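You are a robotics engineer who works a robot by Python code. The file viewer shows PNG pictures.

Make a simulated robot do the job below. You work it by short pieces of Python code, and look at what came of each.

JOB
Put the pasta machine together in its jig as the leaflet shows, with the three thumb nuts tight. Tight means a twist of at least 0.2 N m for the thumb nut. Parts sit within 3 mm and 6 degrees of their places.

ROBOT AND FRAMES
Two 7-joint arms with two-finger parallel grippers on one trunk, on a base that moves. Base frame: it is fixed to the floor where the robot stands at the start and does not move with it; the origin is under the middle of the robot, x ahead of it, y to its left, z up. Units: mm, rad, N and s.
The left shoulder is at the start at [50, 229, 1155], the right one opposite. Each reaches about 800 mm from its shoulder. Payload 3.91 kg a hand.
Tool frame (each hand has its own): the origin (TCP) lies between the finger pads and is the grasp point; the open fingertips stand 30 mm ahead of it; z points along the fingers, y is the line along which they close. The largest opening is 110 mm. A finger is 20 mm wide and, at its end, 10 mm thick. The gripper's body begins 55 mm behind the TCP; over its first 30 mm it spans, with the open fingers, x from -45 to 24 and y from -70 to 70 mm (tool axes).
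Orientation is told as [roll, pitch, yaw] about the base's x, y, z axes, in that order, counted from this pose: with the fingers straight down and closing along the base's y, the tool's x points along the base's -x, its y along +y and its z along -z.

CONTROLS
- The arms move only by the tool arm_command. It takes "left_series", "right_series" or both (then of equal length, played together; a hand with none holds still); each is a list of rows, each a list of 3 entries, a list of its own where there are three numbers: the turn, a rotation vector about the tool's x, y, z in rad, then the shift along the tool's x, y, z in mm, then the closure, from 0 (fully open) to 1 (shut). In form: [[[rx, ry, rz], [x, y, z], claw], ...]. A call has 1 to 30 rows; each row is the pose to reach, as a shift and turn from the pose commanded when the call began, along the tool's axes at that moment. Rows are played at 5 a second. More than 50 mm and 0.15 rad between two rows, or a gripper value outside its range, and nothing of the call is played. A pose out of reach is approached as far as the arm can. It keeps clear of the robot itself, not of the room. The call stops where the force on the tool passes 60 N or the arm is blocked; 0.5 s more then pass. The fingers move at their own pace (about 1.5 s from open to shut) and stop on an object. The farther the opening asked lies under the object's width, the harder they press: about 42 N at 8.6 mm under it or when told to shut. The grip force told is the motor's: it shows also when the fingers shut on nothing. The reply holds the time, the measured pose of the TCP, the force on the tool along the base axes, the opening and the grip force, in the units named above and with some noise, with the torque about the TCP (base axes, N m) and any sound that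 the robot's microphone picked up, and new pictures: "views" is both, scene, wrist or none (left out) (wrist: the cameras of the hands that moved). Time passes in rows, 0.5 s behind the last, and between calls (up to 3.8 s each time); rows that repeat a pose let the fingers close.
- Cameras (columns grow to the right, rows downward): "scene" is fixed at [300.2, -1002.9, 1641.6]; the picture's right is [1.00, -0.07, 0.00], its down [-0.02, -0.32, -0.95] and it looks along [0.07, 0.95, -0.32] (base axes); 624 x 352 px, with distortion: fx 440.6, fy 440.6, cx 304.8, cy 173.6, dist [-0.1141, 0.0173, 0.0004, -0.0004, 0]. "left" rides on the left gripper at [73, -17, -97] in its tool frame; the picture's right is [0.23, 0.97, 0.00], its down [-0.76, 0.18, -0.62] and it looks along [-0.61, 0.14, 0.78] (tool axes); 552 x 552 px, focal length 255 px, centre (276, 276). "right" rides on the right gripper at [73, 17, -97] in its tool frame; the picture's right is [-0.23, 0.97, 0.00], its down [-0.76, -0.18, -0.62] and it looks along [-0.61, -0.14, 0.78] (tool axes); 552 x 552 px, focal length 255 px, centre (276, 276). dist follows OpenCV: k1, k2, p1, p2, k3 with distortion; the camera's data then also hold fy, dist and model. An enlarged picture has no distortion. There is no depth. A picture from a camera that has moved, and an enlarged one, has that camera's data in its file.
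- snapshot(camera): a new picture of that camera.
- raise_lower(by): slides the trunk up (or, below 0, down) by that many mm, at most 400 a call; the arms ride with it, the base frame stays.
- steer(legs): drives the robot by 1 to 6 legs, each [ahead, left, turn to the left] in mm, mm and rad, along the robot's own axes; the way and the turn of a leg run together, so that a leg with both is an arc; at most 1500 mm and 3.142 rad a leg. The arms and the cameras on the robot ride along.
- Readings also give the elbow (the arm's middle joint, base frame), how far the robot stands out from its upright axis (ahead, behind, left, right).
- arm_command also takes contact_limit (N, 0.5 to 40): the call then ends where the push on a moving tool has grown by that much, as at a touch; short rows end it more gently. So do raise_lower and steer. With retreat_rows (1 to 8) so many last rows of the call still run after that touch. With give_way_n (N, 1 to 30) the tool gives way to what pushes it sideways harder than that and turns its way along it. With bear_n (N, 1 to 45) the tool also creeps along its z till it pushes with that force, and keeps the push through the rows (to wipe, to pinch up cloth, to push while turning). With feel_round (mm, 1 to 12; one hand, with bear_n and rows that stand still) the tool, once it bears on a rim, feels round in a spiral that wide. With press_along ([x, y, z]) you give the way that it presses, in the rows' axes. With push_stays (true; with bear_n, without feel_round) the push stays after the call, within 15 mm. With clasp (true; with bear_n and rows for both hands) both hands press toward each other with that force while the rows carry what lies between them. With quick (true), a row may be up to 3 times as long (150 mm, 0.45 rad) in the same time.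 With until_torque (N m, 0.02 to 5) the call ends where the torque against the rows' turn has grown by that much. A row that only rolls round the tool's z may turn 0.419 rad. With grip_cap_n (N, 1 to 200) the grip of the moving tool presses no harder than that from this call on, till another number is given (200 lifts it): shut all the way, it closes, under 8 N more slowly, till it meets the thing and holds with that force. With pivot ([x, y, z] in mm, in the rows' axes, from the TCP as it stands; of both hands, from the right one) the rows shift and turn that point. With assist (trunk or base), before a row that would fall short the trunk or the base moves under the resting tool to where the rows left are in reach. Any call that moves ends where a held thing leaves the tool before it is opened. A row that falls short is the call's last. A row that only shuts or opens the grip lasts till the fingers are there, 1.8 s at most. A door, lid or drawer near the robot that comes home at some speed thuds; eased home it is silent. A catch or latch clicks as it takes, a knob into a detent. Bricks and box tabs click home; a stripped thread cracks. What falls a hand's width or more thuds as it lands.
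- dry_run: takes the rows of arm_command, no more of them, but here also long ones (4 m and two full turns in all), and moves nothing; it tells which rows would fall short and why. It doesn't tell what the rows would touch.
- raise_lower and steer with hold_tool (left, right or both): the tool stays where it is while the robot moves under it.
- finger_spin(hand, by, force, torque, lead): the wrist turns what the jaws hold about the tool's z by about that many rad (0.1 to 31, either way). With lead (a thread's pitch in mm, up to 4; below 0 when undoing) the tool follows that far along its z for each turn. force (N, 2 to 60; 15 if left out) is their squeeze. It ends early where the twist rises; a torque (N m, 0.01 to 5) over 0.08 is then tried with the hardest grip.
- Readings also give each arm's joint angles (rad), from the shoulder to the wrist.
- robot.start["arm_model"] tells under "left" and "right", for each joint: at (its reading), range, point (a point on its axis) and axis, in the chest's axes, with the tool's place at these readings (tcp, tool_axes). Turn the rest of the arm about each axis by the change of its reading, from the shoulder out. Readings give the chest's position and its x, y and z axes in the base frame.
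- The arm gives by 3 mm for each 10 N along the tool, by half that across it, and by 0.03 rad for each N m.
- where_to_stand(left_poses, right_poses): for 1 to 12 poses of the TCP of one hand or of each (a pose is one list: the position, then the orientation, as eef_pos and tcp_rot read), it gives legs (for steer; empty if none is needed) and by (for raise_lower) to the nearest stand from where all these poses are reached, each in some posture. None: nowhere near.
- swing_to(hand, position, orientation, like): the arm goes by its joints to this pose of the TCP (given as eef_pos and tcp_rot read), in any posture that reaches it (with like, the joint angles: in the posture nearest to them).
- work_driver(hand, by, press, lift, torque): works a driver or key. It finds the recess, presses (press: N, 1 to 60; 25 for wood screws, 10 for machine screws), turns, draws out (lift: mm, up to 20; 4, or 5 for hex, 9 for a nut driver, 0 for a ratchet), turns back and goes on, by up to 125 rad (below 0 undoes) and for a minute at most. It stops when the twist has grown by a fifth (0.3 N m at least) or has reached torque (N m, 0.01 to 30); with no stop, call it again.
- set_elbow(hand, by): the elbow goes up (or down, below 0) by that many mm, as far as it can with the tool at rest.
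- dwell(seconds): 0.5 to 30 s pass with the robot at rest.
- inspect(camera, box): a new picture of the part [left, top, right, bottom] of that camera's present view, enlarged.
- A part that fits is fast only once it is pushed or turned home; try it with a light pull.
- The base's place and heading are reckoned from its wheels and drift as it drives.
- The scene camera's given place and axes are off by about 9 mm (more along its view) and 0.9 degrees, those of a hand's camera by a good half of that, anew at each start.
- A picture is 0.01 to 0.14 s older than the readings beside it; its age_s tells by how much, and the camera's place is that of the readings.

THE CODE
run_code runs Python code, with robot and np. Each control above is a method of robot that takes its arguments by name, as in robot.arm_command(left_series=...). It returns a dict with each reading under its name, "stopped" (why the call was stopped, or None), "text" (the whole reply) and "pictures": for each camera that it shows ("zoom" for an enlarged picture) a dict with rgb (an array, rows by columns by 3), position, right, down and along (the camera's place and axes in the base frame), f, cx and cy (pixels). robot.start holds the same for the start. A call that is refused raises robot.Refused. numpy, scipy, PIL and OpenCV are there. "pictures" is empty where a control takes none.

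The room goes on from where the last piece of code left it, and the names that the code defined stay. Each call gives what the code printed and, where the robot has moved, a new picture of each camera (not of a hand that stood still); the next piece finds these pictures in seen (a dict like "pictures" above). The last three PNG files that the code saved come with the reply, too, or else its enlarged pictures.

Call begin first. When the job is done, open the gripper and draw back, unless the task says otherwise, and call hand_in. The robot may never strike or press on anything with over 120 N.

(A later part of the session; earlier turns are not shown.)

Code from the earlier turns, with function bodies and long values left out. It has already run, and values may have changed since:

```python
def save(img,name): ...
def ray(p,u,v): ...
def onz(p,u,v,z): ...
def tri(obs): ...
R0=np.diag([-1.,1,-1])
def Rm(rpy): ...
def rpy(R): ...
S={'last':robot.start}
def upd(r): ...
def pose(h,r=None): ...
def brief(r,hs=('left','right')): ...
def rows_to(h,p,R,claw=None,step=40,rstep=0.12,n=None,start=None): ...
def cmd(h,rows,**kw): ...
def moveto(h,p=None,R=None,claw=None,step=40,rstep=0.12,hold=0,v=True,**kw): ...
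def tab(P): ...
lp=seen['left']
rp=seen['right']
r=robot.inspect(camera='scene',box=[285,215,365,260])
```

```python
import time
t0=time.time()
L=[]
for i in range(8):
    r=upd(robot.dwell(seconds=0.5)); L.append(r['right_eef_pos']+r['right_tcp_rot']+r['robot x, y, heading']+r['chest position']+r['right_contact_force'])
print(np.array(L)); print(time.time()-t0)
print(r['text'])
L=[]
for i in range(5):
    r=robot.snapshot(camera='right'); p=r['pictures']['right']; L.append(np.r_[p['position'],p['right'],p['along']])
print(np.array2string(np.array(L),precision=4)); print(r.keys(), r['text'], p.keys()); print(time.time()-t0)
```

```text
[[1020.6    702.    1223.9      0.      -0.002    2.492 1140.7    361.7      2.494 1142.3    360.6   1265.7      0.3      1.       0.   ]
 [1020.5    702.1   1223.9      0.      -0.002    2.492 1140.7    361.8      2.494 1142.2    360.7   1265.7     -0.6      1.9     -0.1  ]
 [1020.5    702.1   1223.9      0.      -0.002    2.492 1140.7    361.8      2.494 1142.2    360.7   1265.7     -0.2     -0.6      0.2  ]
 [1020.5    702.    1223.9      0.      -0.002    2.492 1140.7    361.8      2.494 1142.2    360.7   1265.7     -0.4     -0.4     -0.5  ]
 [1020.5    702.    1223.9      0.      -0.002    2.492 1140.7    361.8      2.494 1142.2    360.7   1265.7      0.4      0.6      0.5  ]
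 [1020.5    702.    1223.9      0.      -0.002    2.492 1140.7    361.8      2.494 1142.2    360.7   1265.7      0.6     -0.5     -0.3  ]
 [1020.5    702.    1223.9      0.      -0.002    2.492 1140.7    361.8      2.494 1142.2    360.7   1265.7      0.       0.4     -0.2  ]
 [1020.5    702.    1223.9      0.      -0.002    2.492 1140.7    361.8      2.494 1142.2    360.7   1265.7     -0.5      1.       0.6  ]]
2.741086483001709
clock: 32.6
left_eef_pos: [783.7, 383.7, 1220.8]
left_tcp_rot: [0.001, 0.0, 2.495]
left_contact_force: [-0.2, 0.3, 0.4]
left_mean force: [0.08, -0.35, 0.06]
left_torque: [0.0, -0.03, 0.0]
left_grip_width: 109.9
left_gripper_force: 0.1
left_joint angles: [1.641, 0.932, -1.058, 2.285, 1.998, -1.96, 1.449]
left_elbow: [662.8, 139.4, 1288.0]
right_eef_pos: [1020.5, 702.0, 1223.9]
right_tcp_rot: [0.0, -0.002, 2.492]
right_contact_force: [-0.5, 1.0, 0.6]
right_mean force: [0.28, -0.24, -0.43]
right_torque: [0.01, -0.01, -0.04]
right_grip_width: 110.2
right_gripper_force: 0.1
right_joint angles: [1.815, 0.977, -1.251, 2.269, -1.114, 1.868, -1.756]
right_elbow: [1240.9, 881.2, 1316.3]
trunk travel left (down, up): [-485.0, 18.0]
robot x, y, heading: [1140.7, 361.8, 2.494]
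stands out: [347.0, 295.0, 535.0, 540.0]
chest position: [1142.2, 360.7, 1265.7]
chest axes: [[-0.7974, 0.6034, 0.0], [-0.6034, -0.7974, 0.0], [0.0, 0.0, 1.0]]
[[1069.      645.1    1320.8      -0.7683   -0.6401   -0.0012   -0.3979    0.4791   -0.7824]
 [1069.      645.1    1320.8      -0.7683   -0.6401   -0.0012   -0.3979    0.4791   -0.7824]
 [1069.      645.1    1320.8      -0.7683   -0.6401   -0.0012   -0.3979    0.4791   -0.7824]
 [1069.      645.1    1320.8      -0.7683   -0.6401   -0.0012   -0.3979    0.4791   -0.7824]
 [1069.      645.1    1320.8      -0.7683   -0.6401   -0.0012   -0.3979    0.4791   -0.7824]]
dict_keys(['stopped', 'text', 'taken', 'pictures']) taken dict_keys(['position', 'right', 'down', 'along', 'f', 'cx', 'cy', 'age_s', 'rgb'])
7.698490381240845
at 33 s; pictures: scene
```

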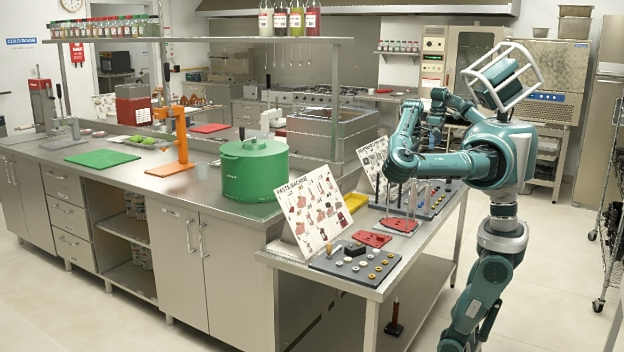

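```python
lib=r'''
import numpy as np, cv2, time, pickle
from scipy.spatial.transform import Rotation as Rot
from scipy.optimize import least_squares
def Rz(a): return Rot.from_euler('z',a).as_matrix()
def Rx(a): return Rot.from_euler('x',a).as_matrix()
def Ry(a): return Rot.from_euler('y',a).as_matrix()
d2r=np.pi/180
def setW(o,th):
    WF['o']=np.array([o[0],o[1],0.]); WF['R']=Rz(th)
def toW(p): return WF['R'].T@(np.array(p,float)-WF['o'])
def toB(p): return WF['R']@np.array(p,float)+WF['o']
def ori(yaw=0,pitch=0,roll=0):
    # degrees; pitch>0: fingers lean forward (away from the camera side)
    return Rz(yaw*d2r)@Ry(-pitch*d2r)@Rx(roll*d2r)@R0
def unori(R):
    a=Rot.from_matrix(R@R0.T).as_euler('xyz')/d2r
    return np.array([a[2],-a[1],a[0]])
def pose(h,r=None):
    r=r or S['last']; return toW(r[h+'_eef_pos']),WF['R'].T@Rm(r[h+'_tcp_rot'])
def force(h,r=None):
    r=r or S['last']; return WF['R'].T@np.array(r.get(h+'_mean force',r[h+'_contact_force']))
def torque(h,r=None):
    r=r or S['last']; return WF['R'].T@np.array(r[h+'_torque'])
def f1(a,n=1): return '['+' '.join(f'{x:.{n}f}' for x in np.ravel(a))+']'
def brief(r=None,hs=('left','right')):
    r=r or S['last']
    for h in hs:
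        if h+'_eef_pos' in r:
            p,R=pose(h,r)
            print(h,'p',f1(p),'ypr',f1(unori(R)),'F',f1(force(h,r)),'T',f1(torque(h,r),2),'w',r[h+'_grip_width'],'gf',r[h+'_gripper_force'],'el',f1(toW(r[h+'_elbow']),0),'q',f1(r[h+'_joint angles'],2))
    ex={k:v for k,v in r.items() if not(k.startswith('left_') or k.startswith('right_') or k in('text','pictures','stopped','clock','robot x, y, heading','stands out','chest position','chest axes','trunk travel left (down, up)') or 'joints allow' in k)}
    print('  stopped:',r['stopped'],'| t',r.get('clock'),'chest',f1(toW(r['chest position'])),ex if ex else '')
def settle(t=0.5):
    return upd(robot.dwell(seconds=t))
class Pic:
    def __init__(s,p,cam):
        s.rgb=p['rgb']; s.cam=cam; s.f=p['f']; s.cx=p['cx']; s.cy=p['cy']
        s.dist=p.get('dist')
        s.o0=toW(p['position'])
        M=WF['R'].T@np.array([p['right'],p['down'],p['along']]).T
        s.R0=Rot.from_matrix(M).as_matrix()
    def ext(s,c=None):
        c=CAL[s.cam] if c is None else c
        return s.o0+s.R0@c[3:6], s.R0@Rot.from_rotvec(c[:3]).as_matrix()
    def ray(s,u,v):
        o,R=s.ext()
        x=(u-s.cx)/s.f;y=(v-s.cy)/s.f
        if s.dist is not None:
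            x,y=cv2.undistortPoints(np.array([[[x,y]]],float),np.eye(3),np.array(s.dist,float))[0,0]
        d=R@np.array([x,y,1.]); return o,d/np.linalg.norm(d)
    def onz(s,u,v,z):
        o,d=s.ray(u,v); return o+d*(z-o[2])/d[2]
    def proj(s,P,c=None):
        o,R=s.ext(c); q=(np.array(P,float)-o)@R
        x=q[...,0]/q[...,2];y=q[...,1]/q[...,2]
        if s.dist is not None:
            r2=x*x+y*y;k=1+s.dist[0]*r2+s.dist[1]*r2*r2;x=x*k;y=y*k
        return np.stack([s.cx+s.f*x,s.cy+s.f*y],-1)
def snap(cam):
    return Pic(robot.snapshot(camera=cam)['pictures'][cam],cam)
def zoom(cam,box):
    return Pic(robot.inspect(camera=cam,box=[int(round(b)) for b in box])['pictures']['zoom'],cam)
def tri(obs):
    A=np.zeros((3,3));b=np.zeros(3);rs=[p.ray(u,v) for p,u,v in obs]
    for o,d in rs:
        M=np.eye(3)-np.outer(d,d);A+=M;b+=M@o
    X=np.linalg.solve(A,b)
    return X,np.array([np.linalg.norm(np.cross(X-o,d)) for o,d in rs])
def rot180(a): return np.ascontiguousarray(a[::-1,::-1])
'''
WF={}; CAL={'left':np.zeros(6),'right':np.zeros(6),'scene':np.zeros(6)}
exec(lib)
setW([1140.7,361.8],2.494)
brief()
print(robot.dry_run(left_series=rows_to('left',[480,150,1090],ori(0,40)))['text'])
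r=moveto('left',[480,150,1090],ori(0,40))
```

```text
left p [297.9 197.9 1220.8] ypr [0.1 -0.0 0.1] F [-0.3 0.2 0.1] T [-0.02 0.02 0.00] w 109.9 gf 0.1 el [247 466 1288] q [1.64 0.93 -1.06 2.29 2.00 -1.96 1.45]
right p [301.1 -198.8 1223.9] ypr [-0.1 0.1 0.0] F [-0.4 0.0 -0.4] T [-0.01 0.00 -0.04] w 110.2 gf 0.1 el [233 -475 1316] q [1.81 0.98 -1.25 2.27 -1.11 1.87 -1.76]
  stopped: None | t 32.6 chest [-1.9 -0.0 1265.7] 
every row is in reach
left p [478.1 151.8 1092.0] ypr [0.1 40.2 -0.1] F [0.4 0.3 0.4] T [0.01 -0.00 -0.03] w 109.9 gf 0.0 el [275 442 1233] q [1.44 0.81 -1.51 2.18 0.79 -1.45 1.39]
  stopped: None | t 34.7 chest [-2.1 0.3 1259.4]
at 35 s; pictures: scene, left
```

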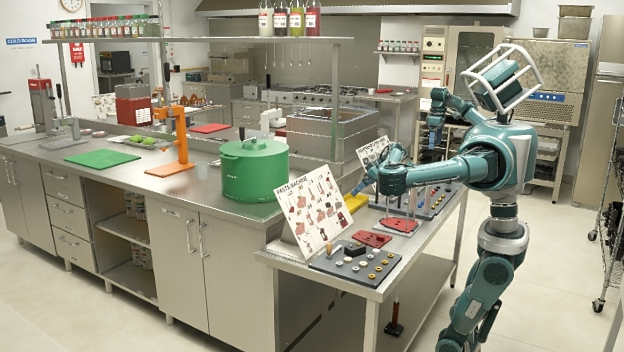

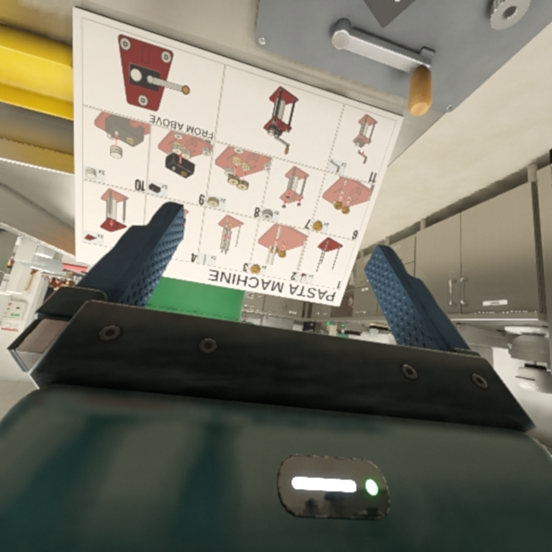

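```python
a=zoom('left',[240,150,380,290]); b=zoom('left',[140,100,280,240]); c=zoom('left',[70,10,220,160])
save(rot180(a.rgb),'a.png');save(rot180(b.rgb),'b.png');save(rot180(c.rgb),'c.png')
lp=Pic(seen['left'],'left'); sc=Pic(seen['scene'],'scene')
print(tri([(lp,73,8),(sc,353,222)]),tri([(lp,402,116),(sc,306,262)]),tri([(lp,340,306),(sc,274,190)]))
```

```text
(array([ 697.854, -157.106,  735.131]), array([15.024, 15.024])) (array([661.771, 333.935, 774.541]), array([1.882, 1.882])) (array([ 811.873,  331.763, 1050.74 ]), array([7.51, 7.51]))
at 35 s; pictures: a.png, b.png, c.png
```

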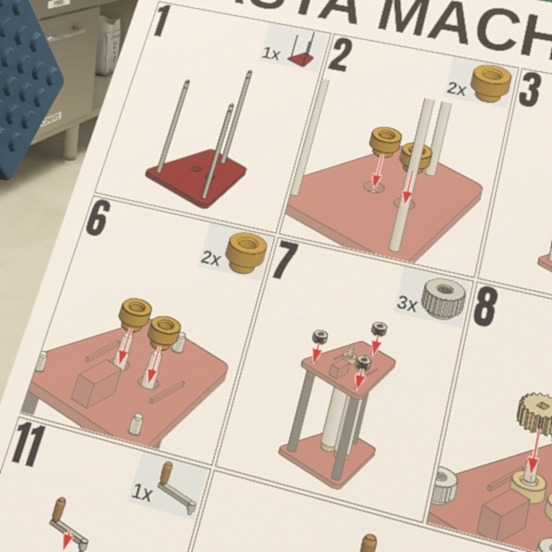

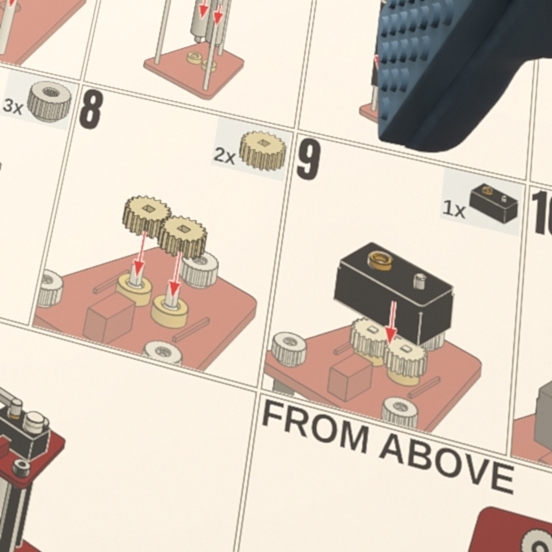

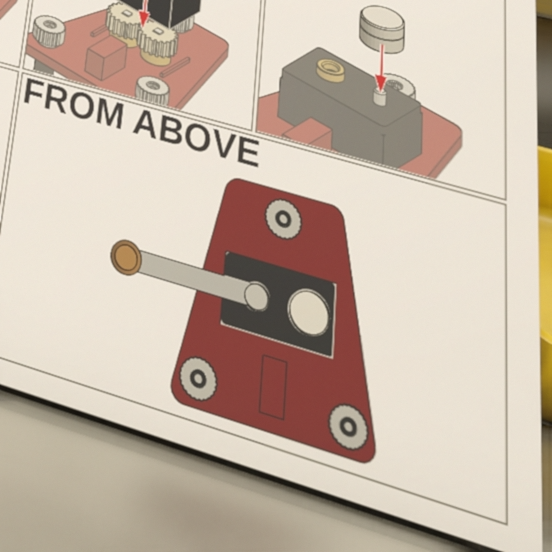

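```python
r=moveto('left',[570,110,1090],ori(0,62))
```

```text
left p [571.0 108.9 1089.4] ypr [-0.3 61.8 0.3] F [-0.4 -0.4 0.1] T [0.01 0.01 0.00] w 109.9 gf 0.1 el [306 392 1203] q [1.36 0.62 -1.58 1.92 0.28 -1.31 1.51]
  stopped: None | t 36.0 chest [-2.2 0.2 1260.9]
at 36 s; pictures: scene, left
```

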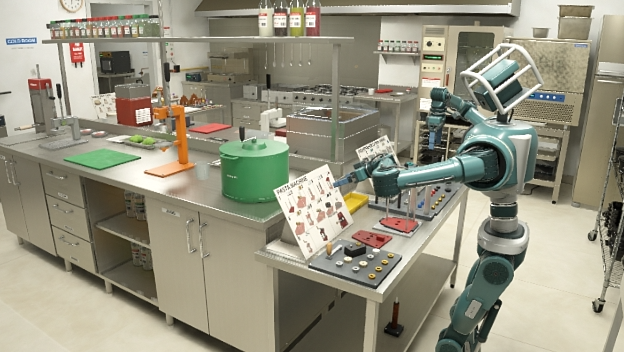

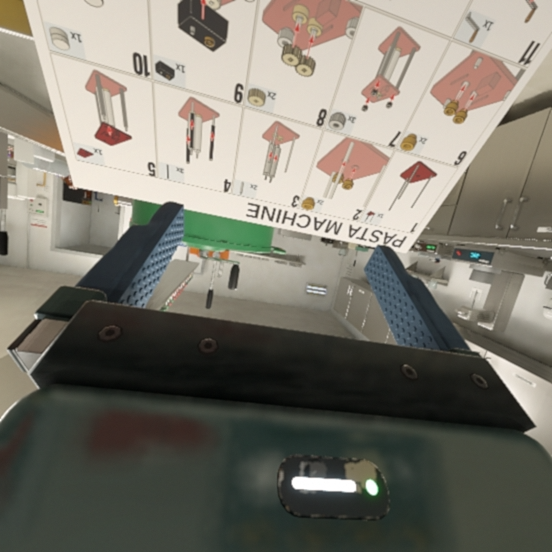

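```python
def mosaic(ims,nc):
    ims=list(ims)
    while len(ims)%nc: ims.append(np.zeros_like(ims[0]))
    return np.vstack([np.hstack(ims[i:i+nc]) for i in range(0,len(ims),nc)])
P=[zoom('left',b) for b in ([230,108,335,213],[145,88,255,198],[50,60,170,180],[250,0,360,110])]
save(mosaic([rot180(p.rgb) for p in P],2),'a.png')
r=moveto('left',[570,150,1000],ori(0,50))
```

```text
left p [569.1 149.2 997.2] ypr [0.1 50.0 0.1] F [-0.8 0.8 0.1] T [0.02 -0.01 0.02] w 109.9 gf 0.0 el [287 411 1182] q [1.25 0.69 -1.62 1.81 0.39 -1.14 1.45]
  stopped: None | t 37.2 chest [-1.2 0.7 1259.1]
at 37 s; pictures: scene, left, a.png
```

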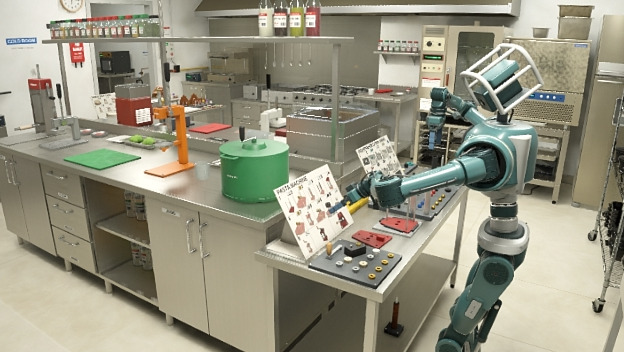

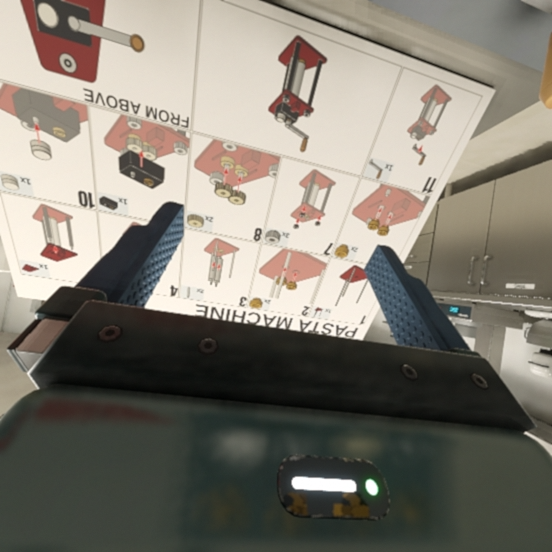

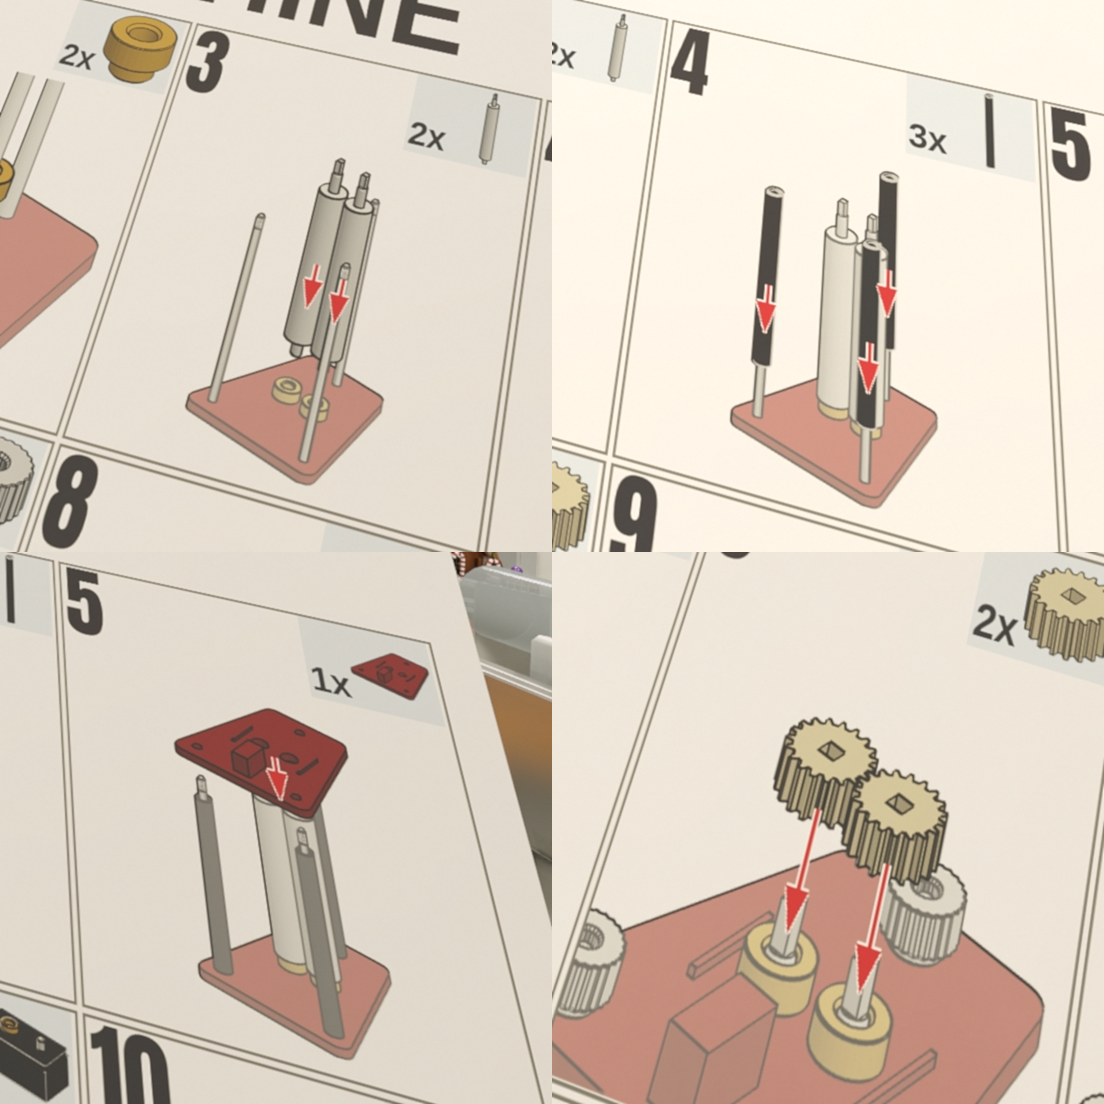

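```python
P=[zoom('left',b) for b in ([360,80,470,190],[230,30,355,155],[90,110,195,215],[0,85,110,195])]
save(mosaic([rot180(p.rgb) for p in P],2),'a.png')
P=[zoom('left',b) for b in ([350,125,440,215],[250,80,330,160],[10,0,150,140],[340,175,430,265])]
save(mosaic([rot180(p.rgb) for p in P],2),'b.png')
```

```text
at 37 s; pictures: a.png, b.png
```

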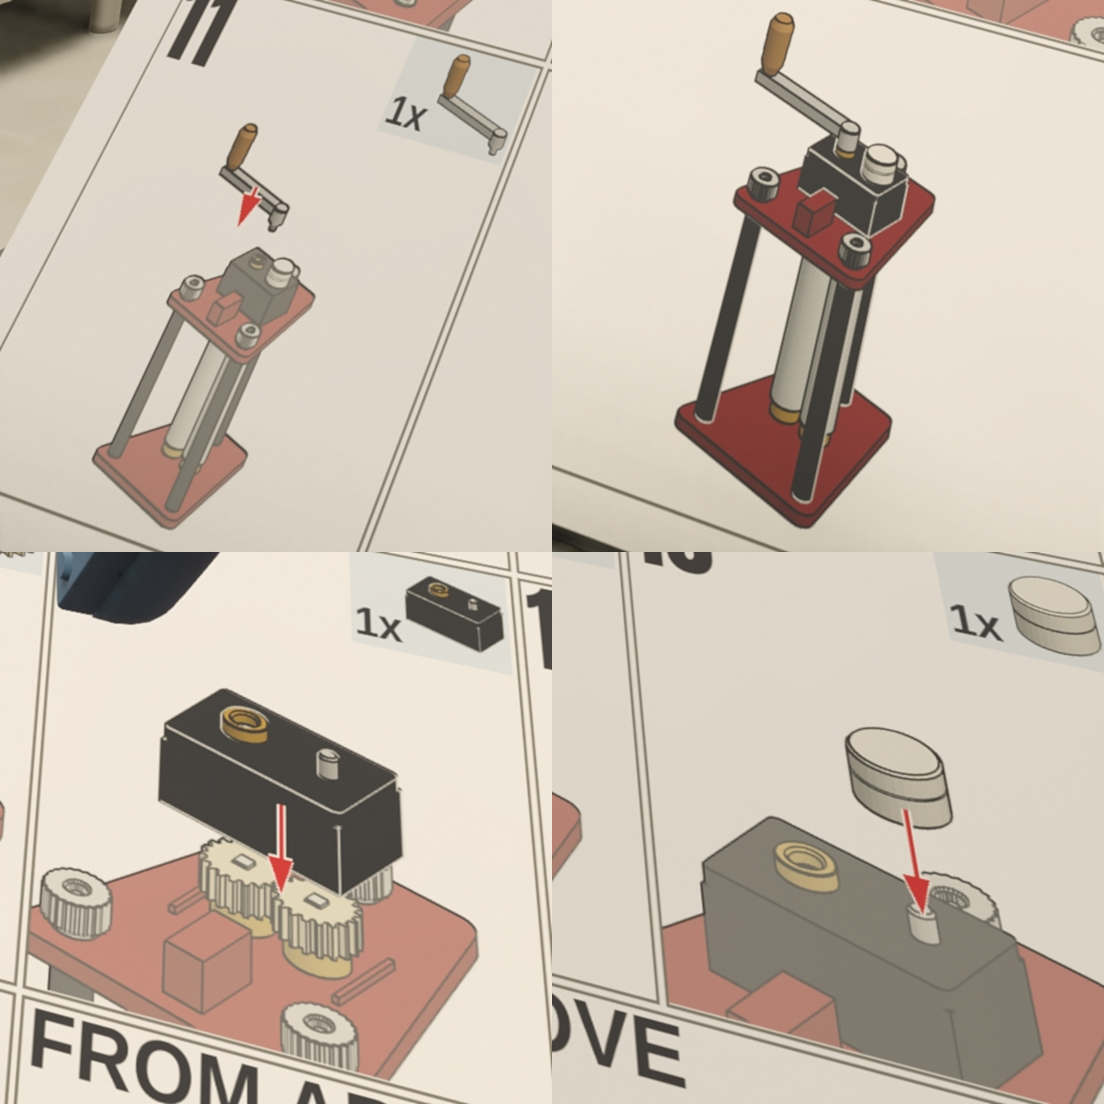

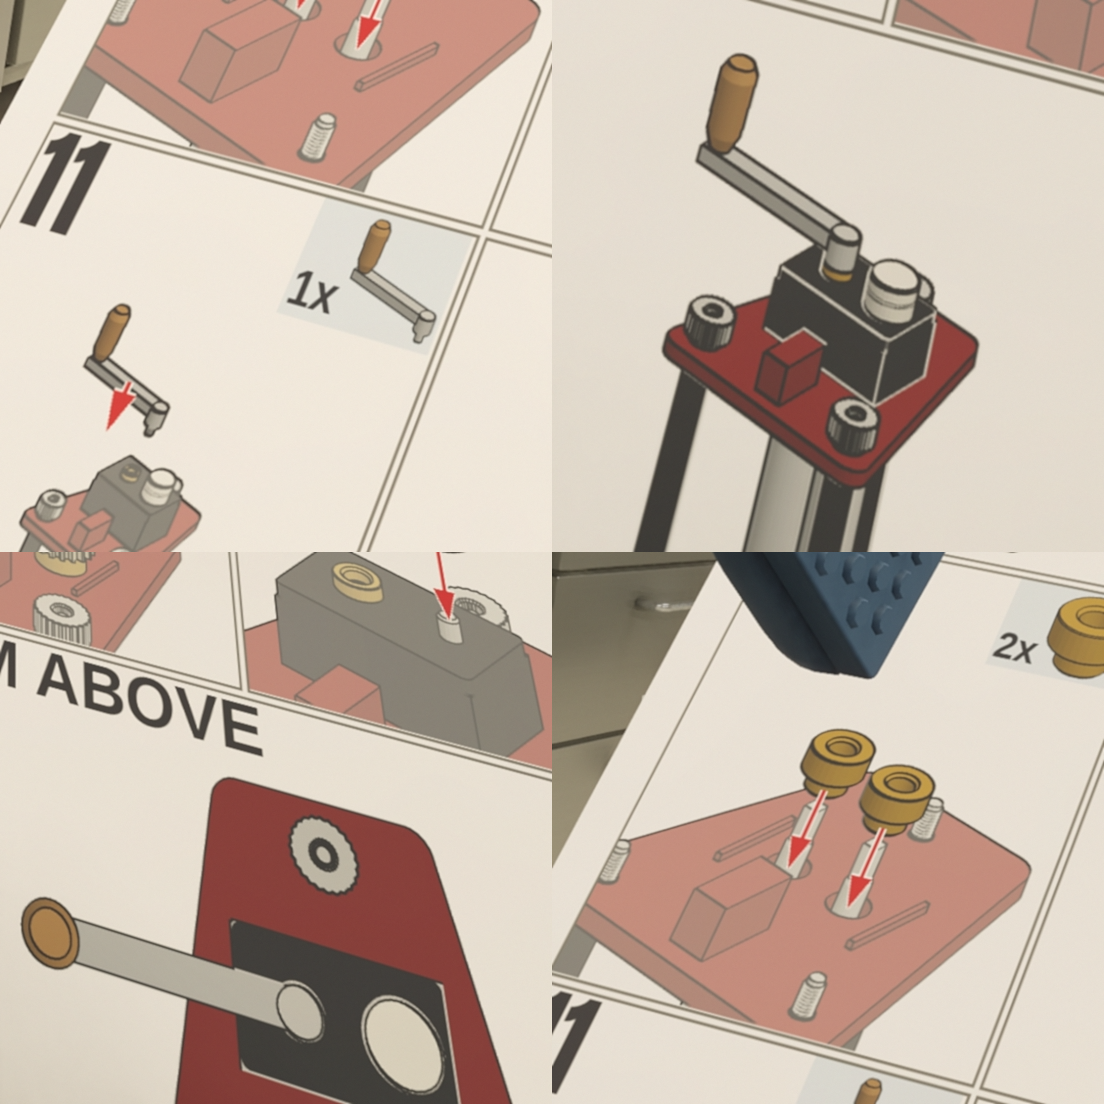

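```python
def tiles(cam,boxes): return [zoom(cam,b) for b in boxes]
VL=[]
def view(h,p,R,store):
    t=robot.dry_run(**{h+'_series':rows_to(h,p,R)[:30]})['text']
    if 'every row is in reach' not in t: print('skip',p,t); return
    r=moveto(h,p,R,v=False); settle(1.0)
    store.append([snap(h),zoom(h,[0,0,300,300]),zoom(h,[252,0,552,300])])
    brief(None,[h])
for p,o in [([540,200,1060],(0,45,0)),([500,150,1080],(0,20,0)),([520,280,1080],(-30,25,0)),([520,60,1090],(30,25,0)),([500,180,1080],(0,30,20)),([500,180,1080],(0,30,-20))]:
    view('left',p,ori(*o),VL)
save(mosaic([v[0].rgb for v in VL],3),'a.png')
```

```text
left p [540.1 198.0 1061.1] ypr [-0.3 45.0 -0.2] F [0.1 0.1 0.0] T [-0.01 -0.01 -0.02] w 109.9 gf 0.0 el [257 458 1222] q [1.39 0.89 -1.57 2.00 0.66 -1.19 1.29]
  stopped: None | t 39.3 chest [-1.3 -0.9 1260.7] 
left p [501.5 152.6 1080.9] ypr [0.1 20.3 -0.1] F [-0.0 -0.1 -0.1] T [0.01 -0.01 -0.03] w 109.9 gf 0.2 el [295 420 1249] q [1.50 0.72 -1.50 1.87 1.20 -1.46 1.16]
  stopped: None | t 41.5 chest [-1.1 -0.3 1265.4] 
left p [520.1 277.6 1081.1] ypr [-29.8 24.9 -0.1] F [0.1 -0.1 0.1] T [0.05 0.00 -0.02] w 109.9 gf 0.1 el [210 495 1246] q [1.43 1.09 -1.42 1.80 1.43 -1.18 0.19]
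  stopped: None | t 44.0 chest [-1.1 -0.4 1265.4] 
left p [520.5 62.3 1089.9] ypr [29.8 24.8 0.2] F [0.1 -0.1 0.0] T [-0.03 -0.01 0.00] w 109.9 gf 0.1 el [351 305 1246] q [1.52 0.31 -1.50 1.60 1.10 -1.72 1.77]
  stopped: None | t 47.2 chest [-1.6 0.7 1261.7] 
left p [500.4 178.7 1077.2] ypr [0.2 30.1 19.9] F [-0.0 -0.0 -0.1] T [-0.01 0.02 0.01] w 109.9 gf 0.0 el [312 394 1257] q [1.57 0.63 -1.66 1.93 0.95 -1.70 1.38]
  stopped: None | t 49.4 chest [-1.3 -0.2 1262.0] 
left p [498.9 182.0 1080.6] ypr [-0.1 29.9 -19.7] F [0.2 -0.2 0.1] T [0.03 -0.01 0.03] w 109.9 gf 0.0 el [231 485 1237] q [1.46 1.02 -1.51 2.00 1.27 -0.99 0.96]
  stopped: None | t 52.0 chest [-1.0 -0.5 1255.6]
at 52 s; pictures: scene, left, a.png
```

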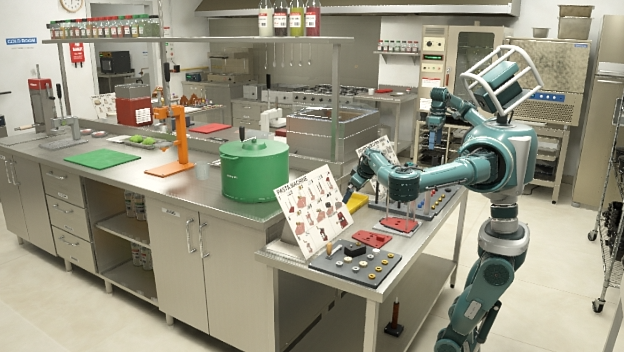

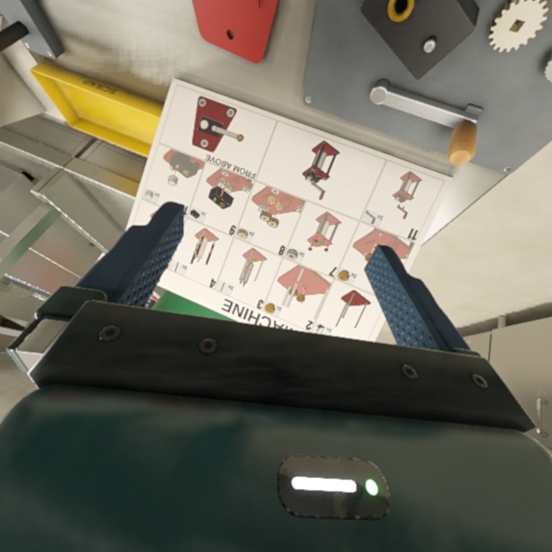

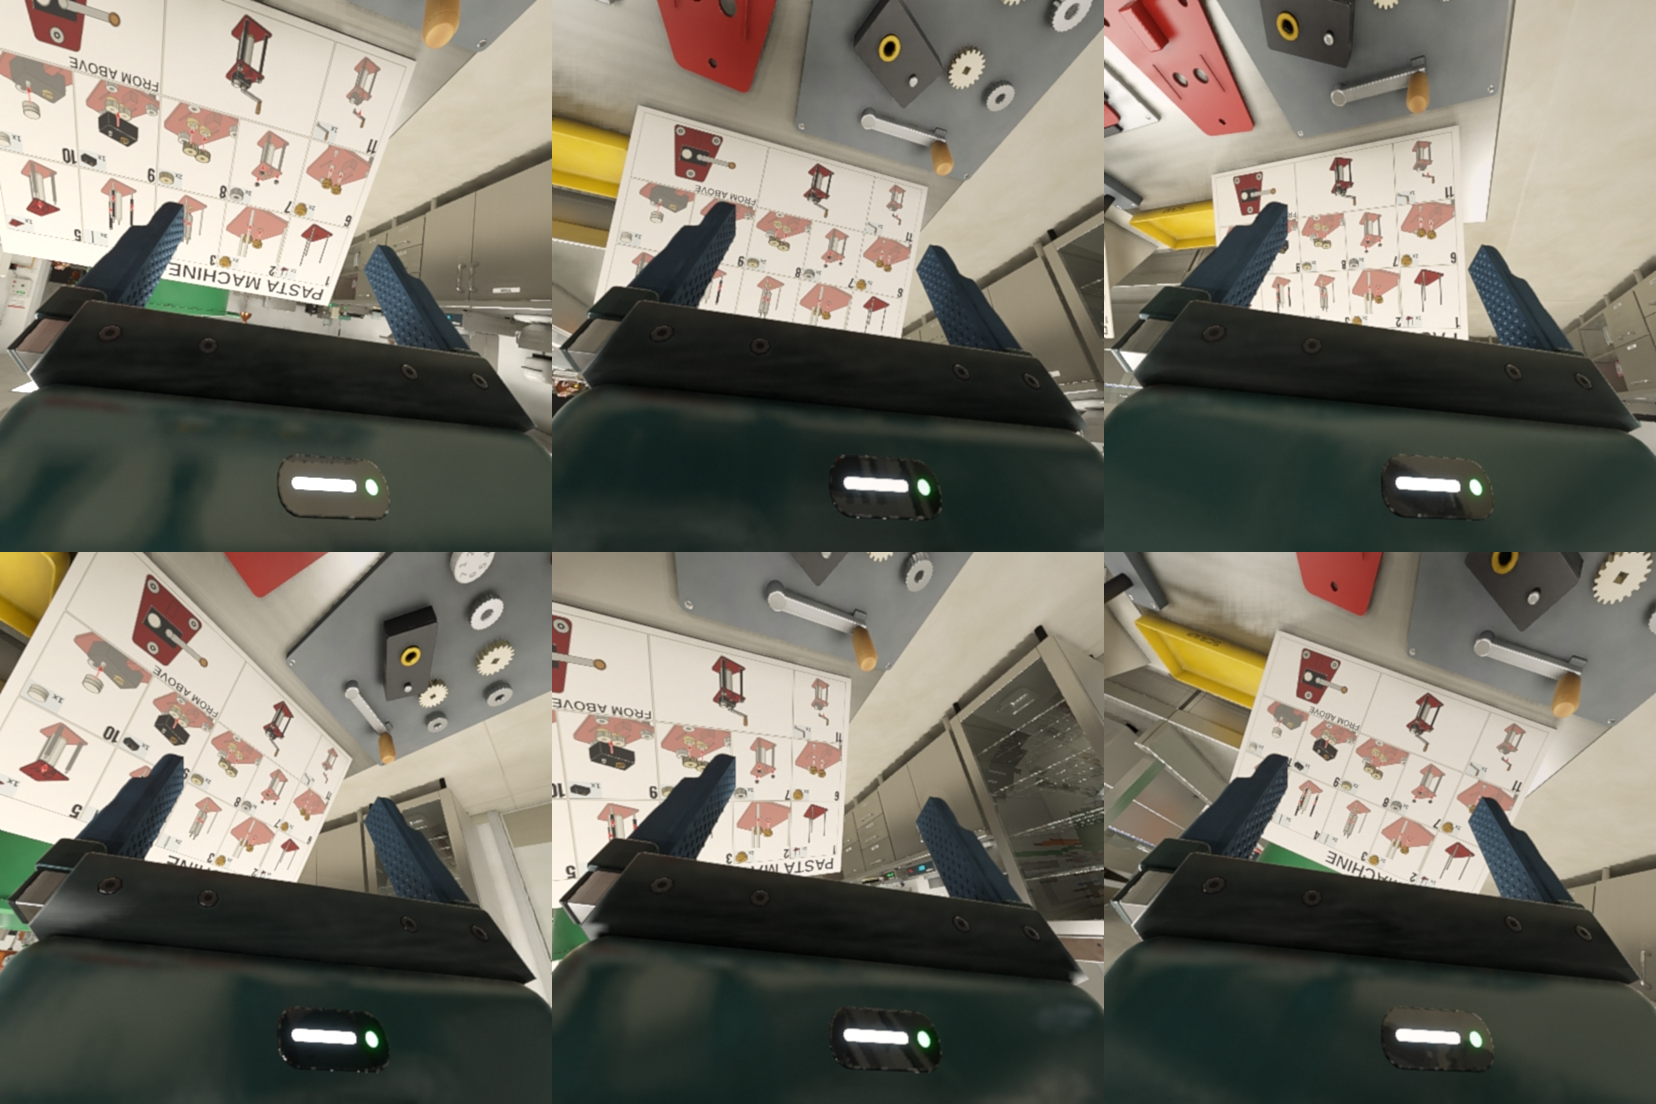

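```python
sift=cv2.SIFT_create(contrastThreshold=0.02)
def gripmask(p):
    # mask of what is not gripper, in the picture's pixels
    H,Wd=p.rgb.shape[:2]
    m=np.full((H,Wd),255,np.uint8)
    polys={'left':[[(0,335),(40,285),(75,275),(160,195),(192,198),(190,240),(160,305),(380,335),(358,265),(378,238),(400,250),(470,340),(552,410),(552,552),(0,552)]],
           'right':[[(0,470),(55,375),(85,365),(130,290),(178,248),(203,275),(175,372),(435,332),(380,245),(382,205),(410,205),(455,238),(525,305),(552,320),(552,552),(0,552)]]}[p.cam]
    for pl in polys:
        q=(np.array(pl,float)-276)/255*p.f+[p.cx,p.cy]
        cv2.fillPoly(m,[q.astype(np.int32)],0)
    return m
def feats(v):
    K=[];D=[]
    for p in v[1:]:
        g=cv2.cvtColor(p.rgb,cv2.COLOR_RGB2GRAY)
        k,d=sift.detectAndCompute(g,gripmask(p))
        if d is None: continue
        K+= [((x.pt[0]-0.25+PO-p.cx)/p.f,(x.pt[1]-0.25+PO-p.cy)/p.f,1) for x in k]; D.append(d)
    return np.array(K),np.vstack(D)
PO=0.5
def pairs(V):
    F=[feats(v) for v in V]; out=[]
    bf=cv2.BFMatcher()
    for i in range(len(V)):
        for j in range(i+1,len(V)):
            m=bf.knnMatch(F[i][1],F[j][1],k=2)
            g=[a for a,b in m if a.distance<0.7*b.distance]
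            if len(g)<8: continue
            a=F[i][0][[x.queryIdx for x in g]];b=F[j][0][[x.trainIdx for x in g]]
            out.append((V[i][0],V[j][0],a,b))
    return out
def epi(c,PR):
    res=[]
    for p,q,a,b in PR:
        o1,R1=p.ext(c[p.cam]);o2,R2=q.ext(c[q.cam])
        d1=a@R1.T;d2=b@R2.T;d1/=np.linalg.norm(d1,axis=1)[:,None];d2/=np.linalg.norm(d2,axis=1)[:,None]
        t=o2-o1;t/=np.linalg.norm(t)
        n1=np.cross(t,d1);n2=np.cross(t,d2)
        res.append((n1*d2).sum(1)/np.sqrt((n1**2).sum(1)+(n2**2).sum(1))*1000)
    return np.concatenate(res)
PRL=pairs(VL); print([len(x[2]) for x in PRL])
print(VL[0][1].f,VL[0][1].cx,VL[0][1].cy,VL[0][2].cx)
x=np.zeros(6)
for fs in (10,3,1):
    s=least_squares(lambda x:epi({'left':x*[.001,.001,.001,1,1,1]},PRL),x,loss='cauchy',f_scale=fs); x=s.x
    print(x,np.median(abs(s.fun)))
print(np.median(abs(epi({'left':np.zeros(6)},PRL))))
cl=x*[.001,.001,.001,1,1,1]
print([round(float(np.median(epi({'left':cl},[p]))),2) for p in PRL])
```

```text
[348, 270, 415, 590, 381, 320, 355, 453, 488, 151, 237, 408, 463, 351, 276]
468.7 507.8 507.8 44.2
[-5.064 -4.336 14.446 -1.486 -0.892 -4.068] 1.0515279332400986
[-4.949 -1.32  16.088 -2.652 -1.309 -4.492] 1.0539796419516887
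[-5.128 -1.397 15.98  -2.539 -1.823 -4.733] 1.048392064427818
3.0039056748358792
[-0.31, -0.65, 0.08, 0.79, 0.32, 1.58, -0.61, -1.1, -0.6, 0.71, 1.33, 0.5, -0.43, -0.94, 0.31]
at 52 s; pictures: none, as the robot has not moved
```

```python
CAL['left']=cl
moveto('left',[350,380,1150],ori(0,0))
VR=[]
for p,o in [([420,-50,1200],(0,20,0)),([540,60,1130],(20,35,0)),([520,100,1130],(0,25,0)),([500,0,1150],(35,20,0)),([500,100,1120],(10,30,20)),([500,100,1120],(10,30,-15)),([560,60,1130],(0,50,0))]:
    view('right',p,ori(*o),VR)
save(mosaic([v[0].rgb for v in VR],3),'a.png')
```

```text
left p [351.7 380.0 1152.3] ypr [-0.1 0.3 -0.5] F [0.2 -0.7 0.2] T [-0.01 0.05 0.01] w 109.9 gf 0.0 el [104 537 1264] q [1.66 1.45 -1.37 2.05 1.72 -1.82 0.62]
  stopped: None | t 53.8 chest [-1.0 -0.5 1255.6] 
right p [417.7 -47.7 1198.5] ypr [-0.1 20.1 -0.0] F [0.1 0.0 -0.1] T [-0.02 -0.04 -0.04] w 110.2 gf 0.0 el [326 -346 1338] q [1.84 0.45 -1.46 1.96 -1.61 1.67 -1.64]
  stopped: None | t 56.3 chest [-2.0 0.8 1257.3] 
right p [543.8 61.0 1128.9] ypr [20.2 34.9 -0.1] F [0.1 0.2 0.0] T [-0.02 0.03 -0.01] w 110.2 gf 0.1 el [357 -266 1286] q [1.67 0.18 -1.61 1.53 -2.01 1.24 -2.05]
  stopped: None | t 58.7 chest [-2.0 0.8 1257.3] 
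right p [517.9 98.4 1131.3] ypr [0.1 24.9 0.0] F [0.3 0.1 0.3] T [-0.02 -0.01 0.03] w 110.2 gf 0.1 el [353 -189 1296] q [1.70 -0.06 -1.58 1.29 -1.87 1.50 -1.78]
  stopped: None | t 60.8 chest [-1.9 0.8 1257.3] 
right p [499.6 -1.8 1147.7] ypr [34.6 20.3 0.2] F [-0.2 0.2 0.1] T [0.00 0.00 0.00] w 110.2 gf 0.0 el [343 -318 1290] q [1.68 0.36 -1.49 1.64 -1.68 1.41 -2.46]
  stopped: None | t 63.3 chest [-1.9 0.9 1257.3] 
right p [498.3 101.3 1123.1] ypr [10.2 29.7 19.8] F [-0.2 -0.1 0.1] T [-0.03 0.00 0.00] w 110.2 gf 0.1 el [358 -269 1255] q [1.55 0.20 -1.49 1.61 -1.95 1.15 -1.93]
  stopped: None | t 65.6 chest [-1.9 0.8 1257.3] 
right p [499.6 100.0 1118.7] ypr [10.3 29.8 -15.1] F [0.0 -0.1 0.1] T [-0.02 -0.01 0.02] w 110.2 gf 0.1 el [346 -163 1301] q [1.72 -0.15 -1.67 1.33 -1.96 1.61 -1.78]
  stopped: None | t 68.1 chest [-1.9 0.8 1257.3] 
right p [560.3 60.4 1131.0] ypr [-0.2 50.1 0.2] F [-0.0 -0.2 0.1] T [-0.02 0.02 0.00] w 110.2 gf 0.1 el [355 -232 1298] q [1.71 0.07 -1.75 1.54 -2.31 1.36 -1.52]
  stopped: None | t 70.4 chest [-1.9 0.9 1257.3]
at 70 s; pictures: scene, right, left, a.png
```

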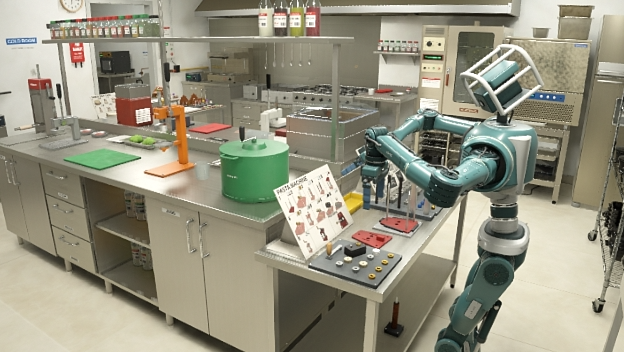

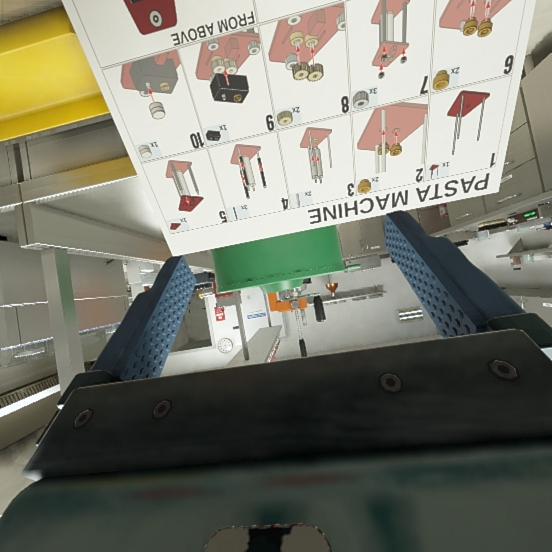

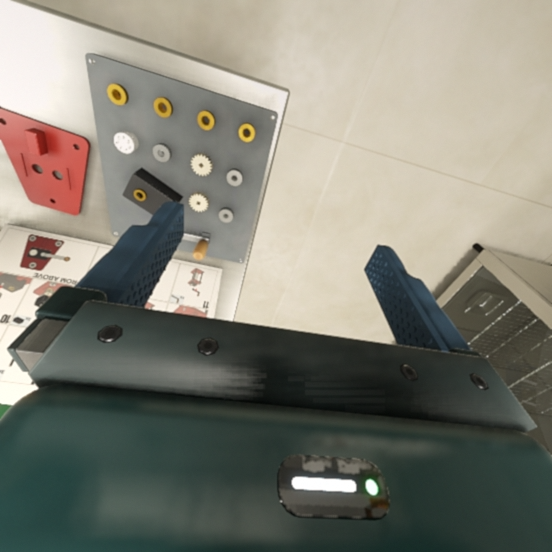

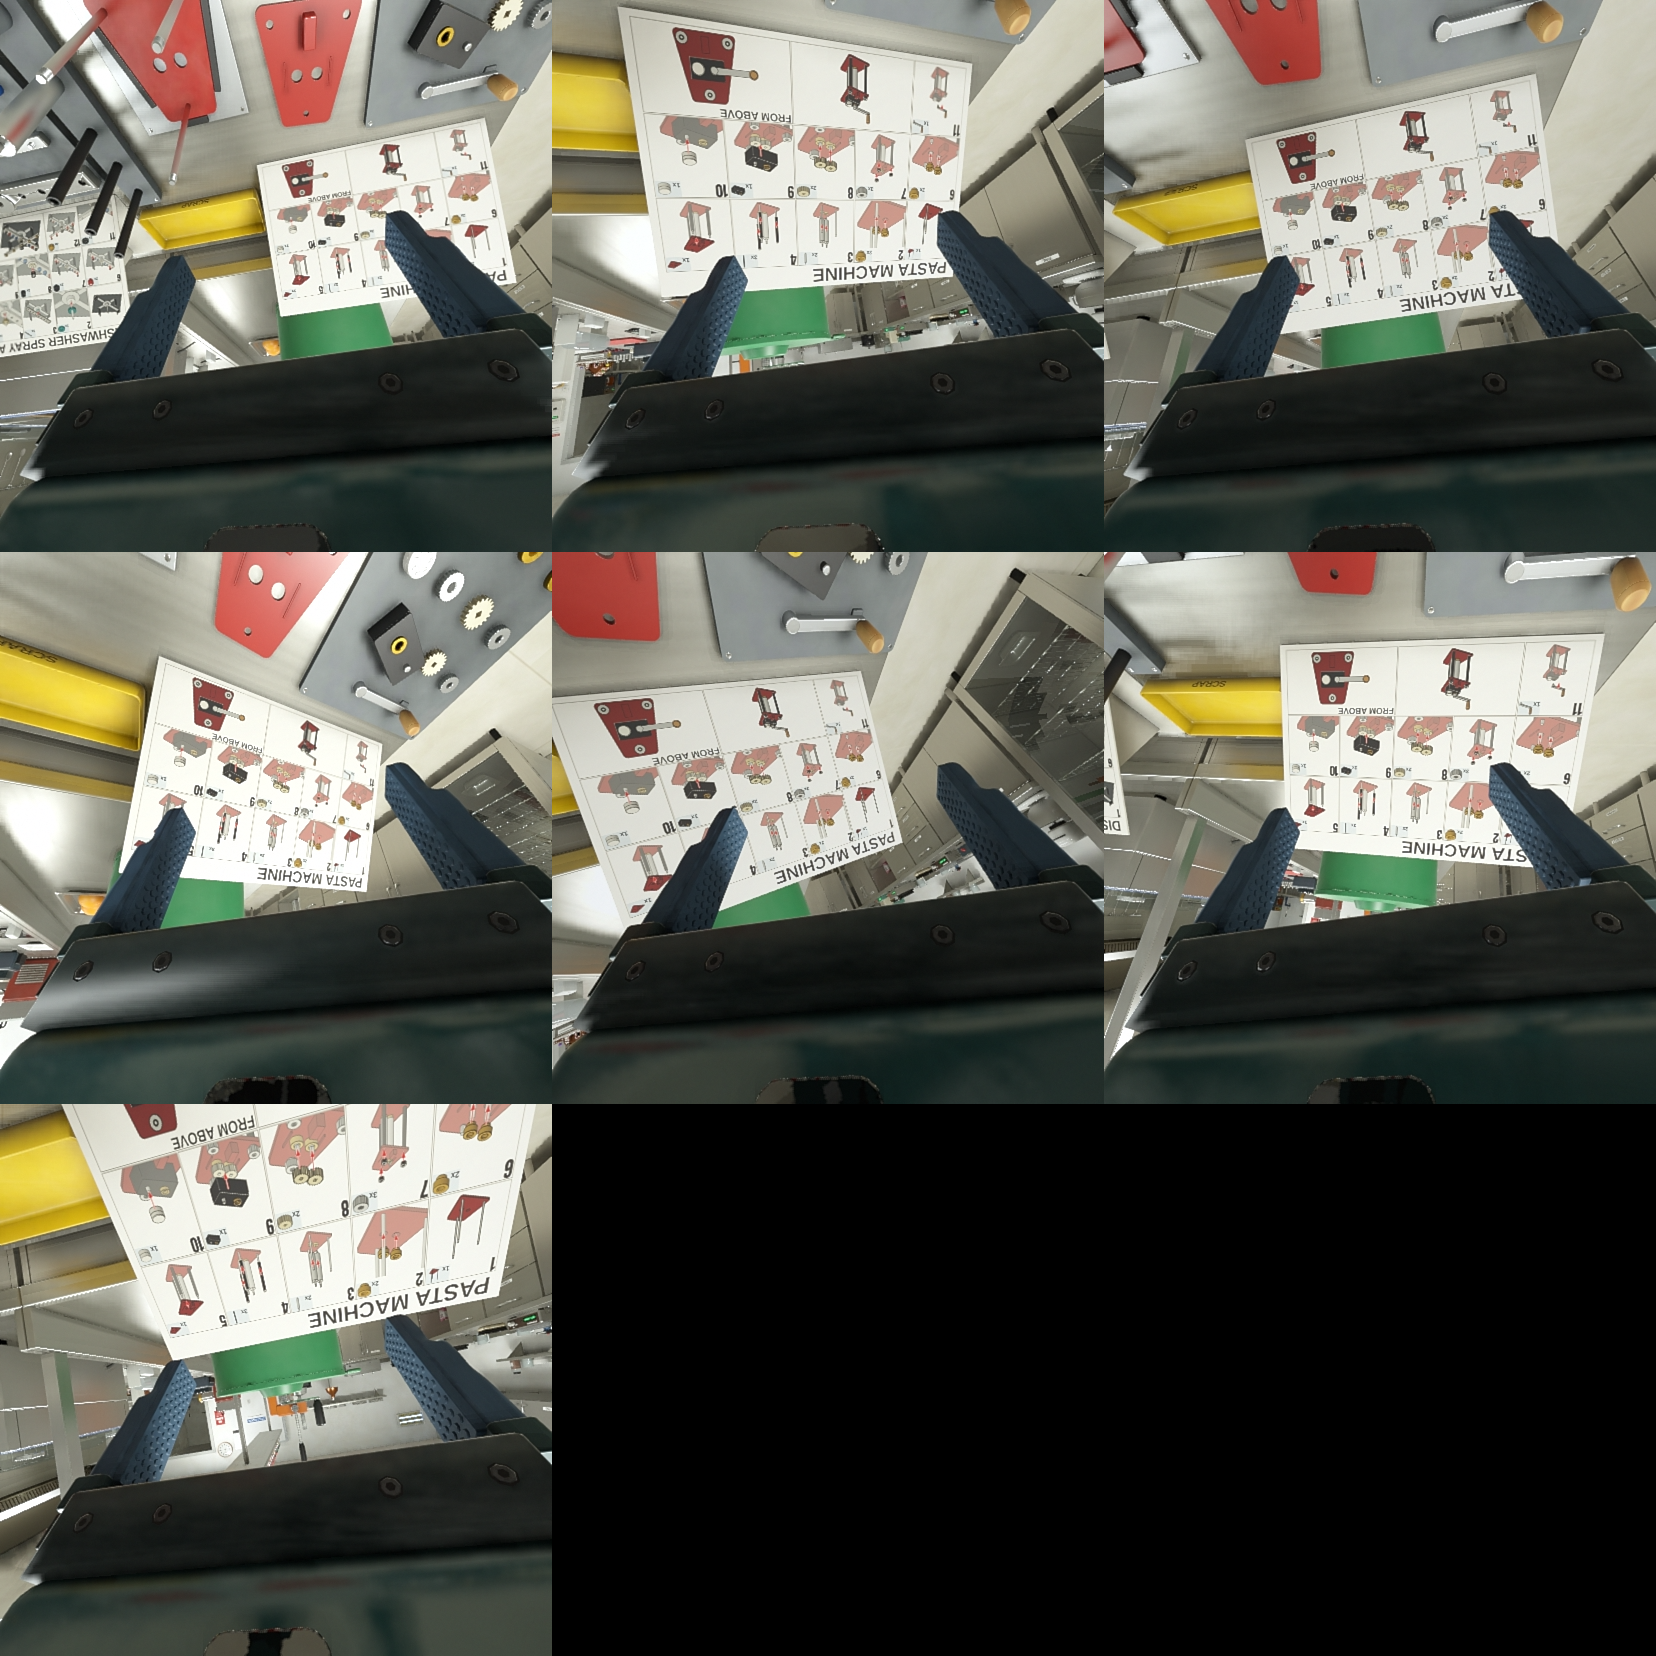

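```python
PRR=pairs(VR); print([len(x[2]) for x in PRR])
sc6=np.array([.001,.001,.001,1,1,1])
x=np.zeros(6)
for fs in (10,3,1):
    s=least_squares(lambda x:epi({'right':x*sc6},PRR),x,loss='cauchy',f_scale=fs); x=s.x
    print(x,np.median(abs(s.fun)))
cr=x*sc6; CAL['right']=cr
print([round(float(np.median(epi({'right':cr},[p]))),2) for p in PRR])
VJ=[]
for p,o in [([430,-170,1180],(0,0,0)),([430,-370,1180],(0,0,0))]:
    view('right',p,ori(*o),VJ)
save(mosaic([v[0].rgb for v in VJ],2),'a.png')
```

```text
[233, 312, 251, 233, 294, 156, 380, 329, 437, 385, 366, 226, 290, 427, 222, 357, 206, 126, 272, 178, 295]
[ 9.775  9.229  5.84  -4.953 -0.859  8.421] 1.1196323377609374
[11.223 10.037  6.8   -5.414 -0.151  8.5  ] 1.0812216291269325
[12.64   9.636  7.454 -5.313  0.709  8.635] 1.0730616882200015
[-0.58, 0.05, 1.8, -0.33, 0.35, -1.95, -0.72, 0.34, -0.53, 0.79, -1.06, 0.23, -1.36, 0.14, -1.39, 0.07, 1.4, 0.5, 0.61, -0.43, 0.88]
right p [430.1 -170.8 1179.5] ypr [0.3 0.2 0.2] F [-0.0 -0.1 -0.1] T [-0.03 0.02 0.02] w 110.2 gf 0.0 el [281 -428 1311] q [1.79 0.75 -1.49 1.84 -1.35 1.75 -2.03]
  stopped: None | t 73.5 chest [-1.9 0.8 1257.3] 
right p [429.0 -371.2 1183.0] ypr [0.1 0.2 -0.1] F [0.2 -0.1 -0.2] T [0.01 -0.01 0.02] w 110.2 gf 0.1 el [176 -512 1288] q [1.79 1.20 -1.48 1.75 -1.44 1.85 -2.57]
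  stopped: None | t 76.0 chest [-0.8 -0.1 1255.9]
at 76 s; pictures: scene, right, a.png
```

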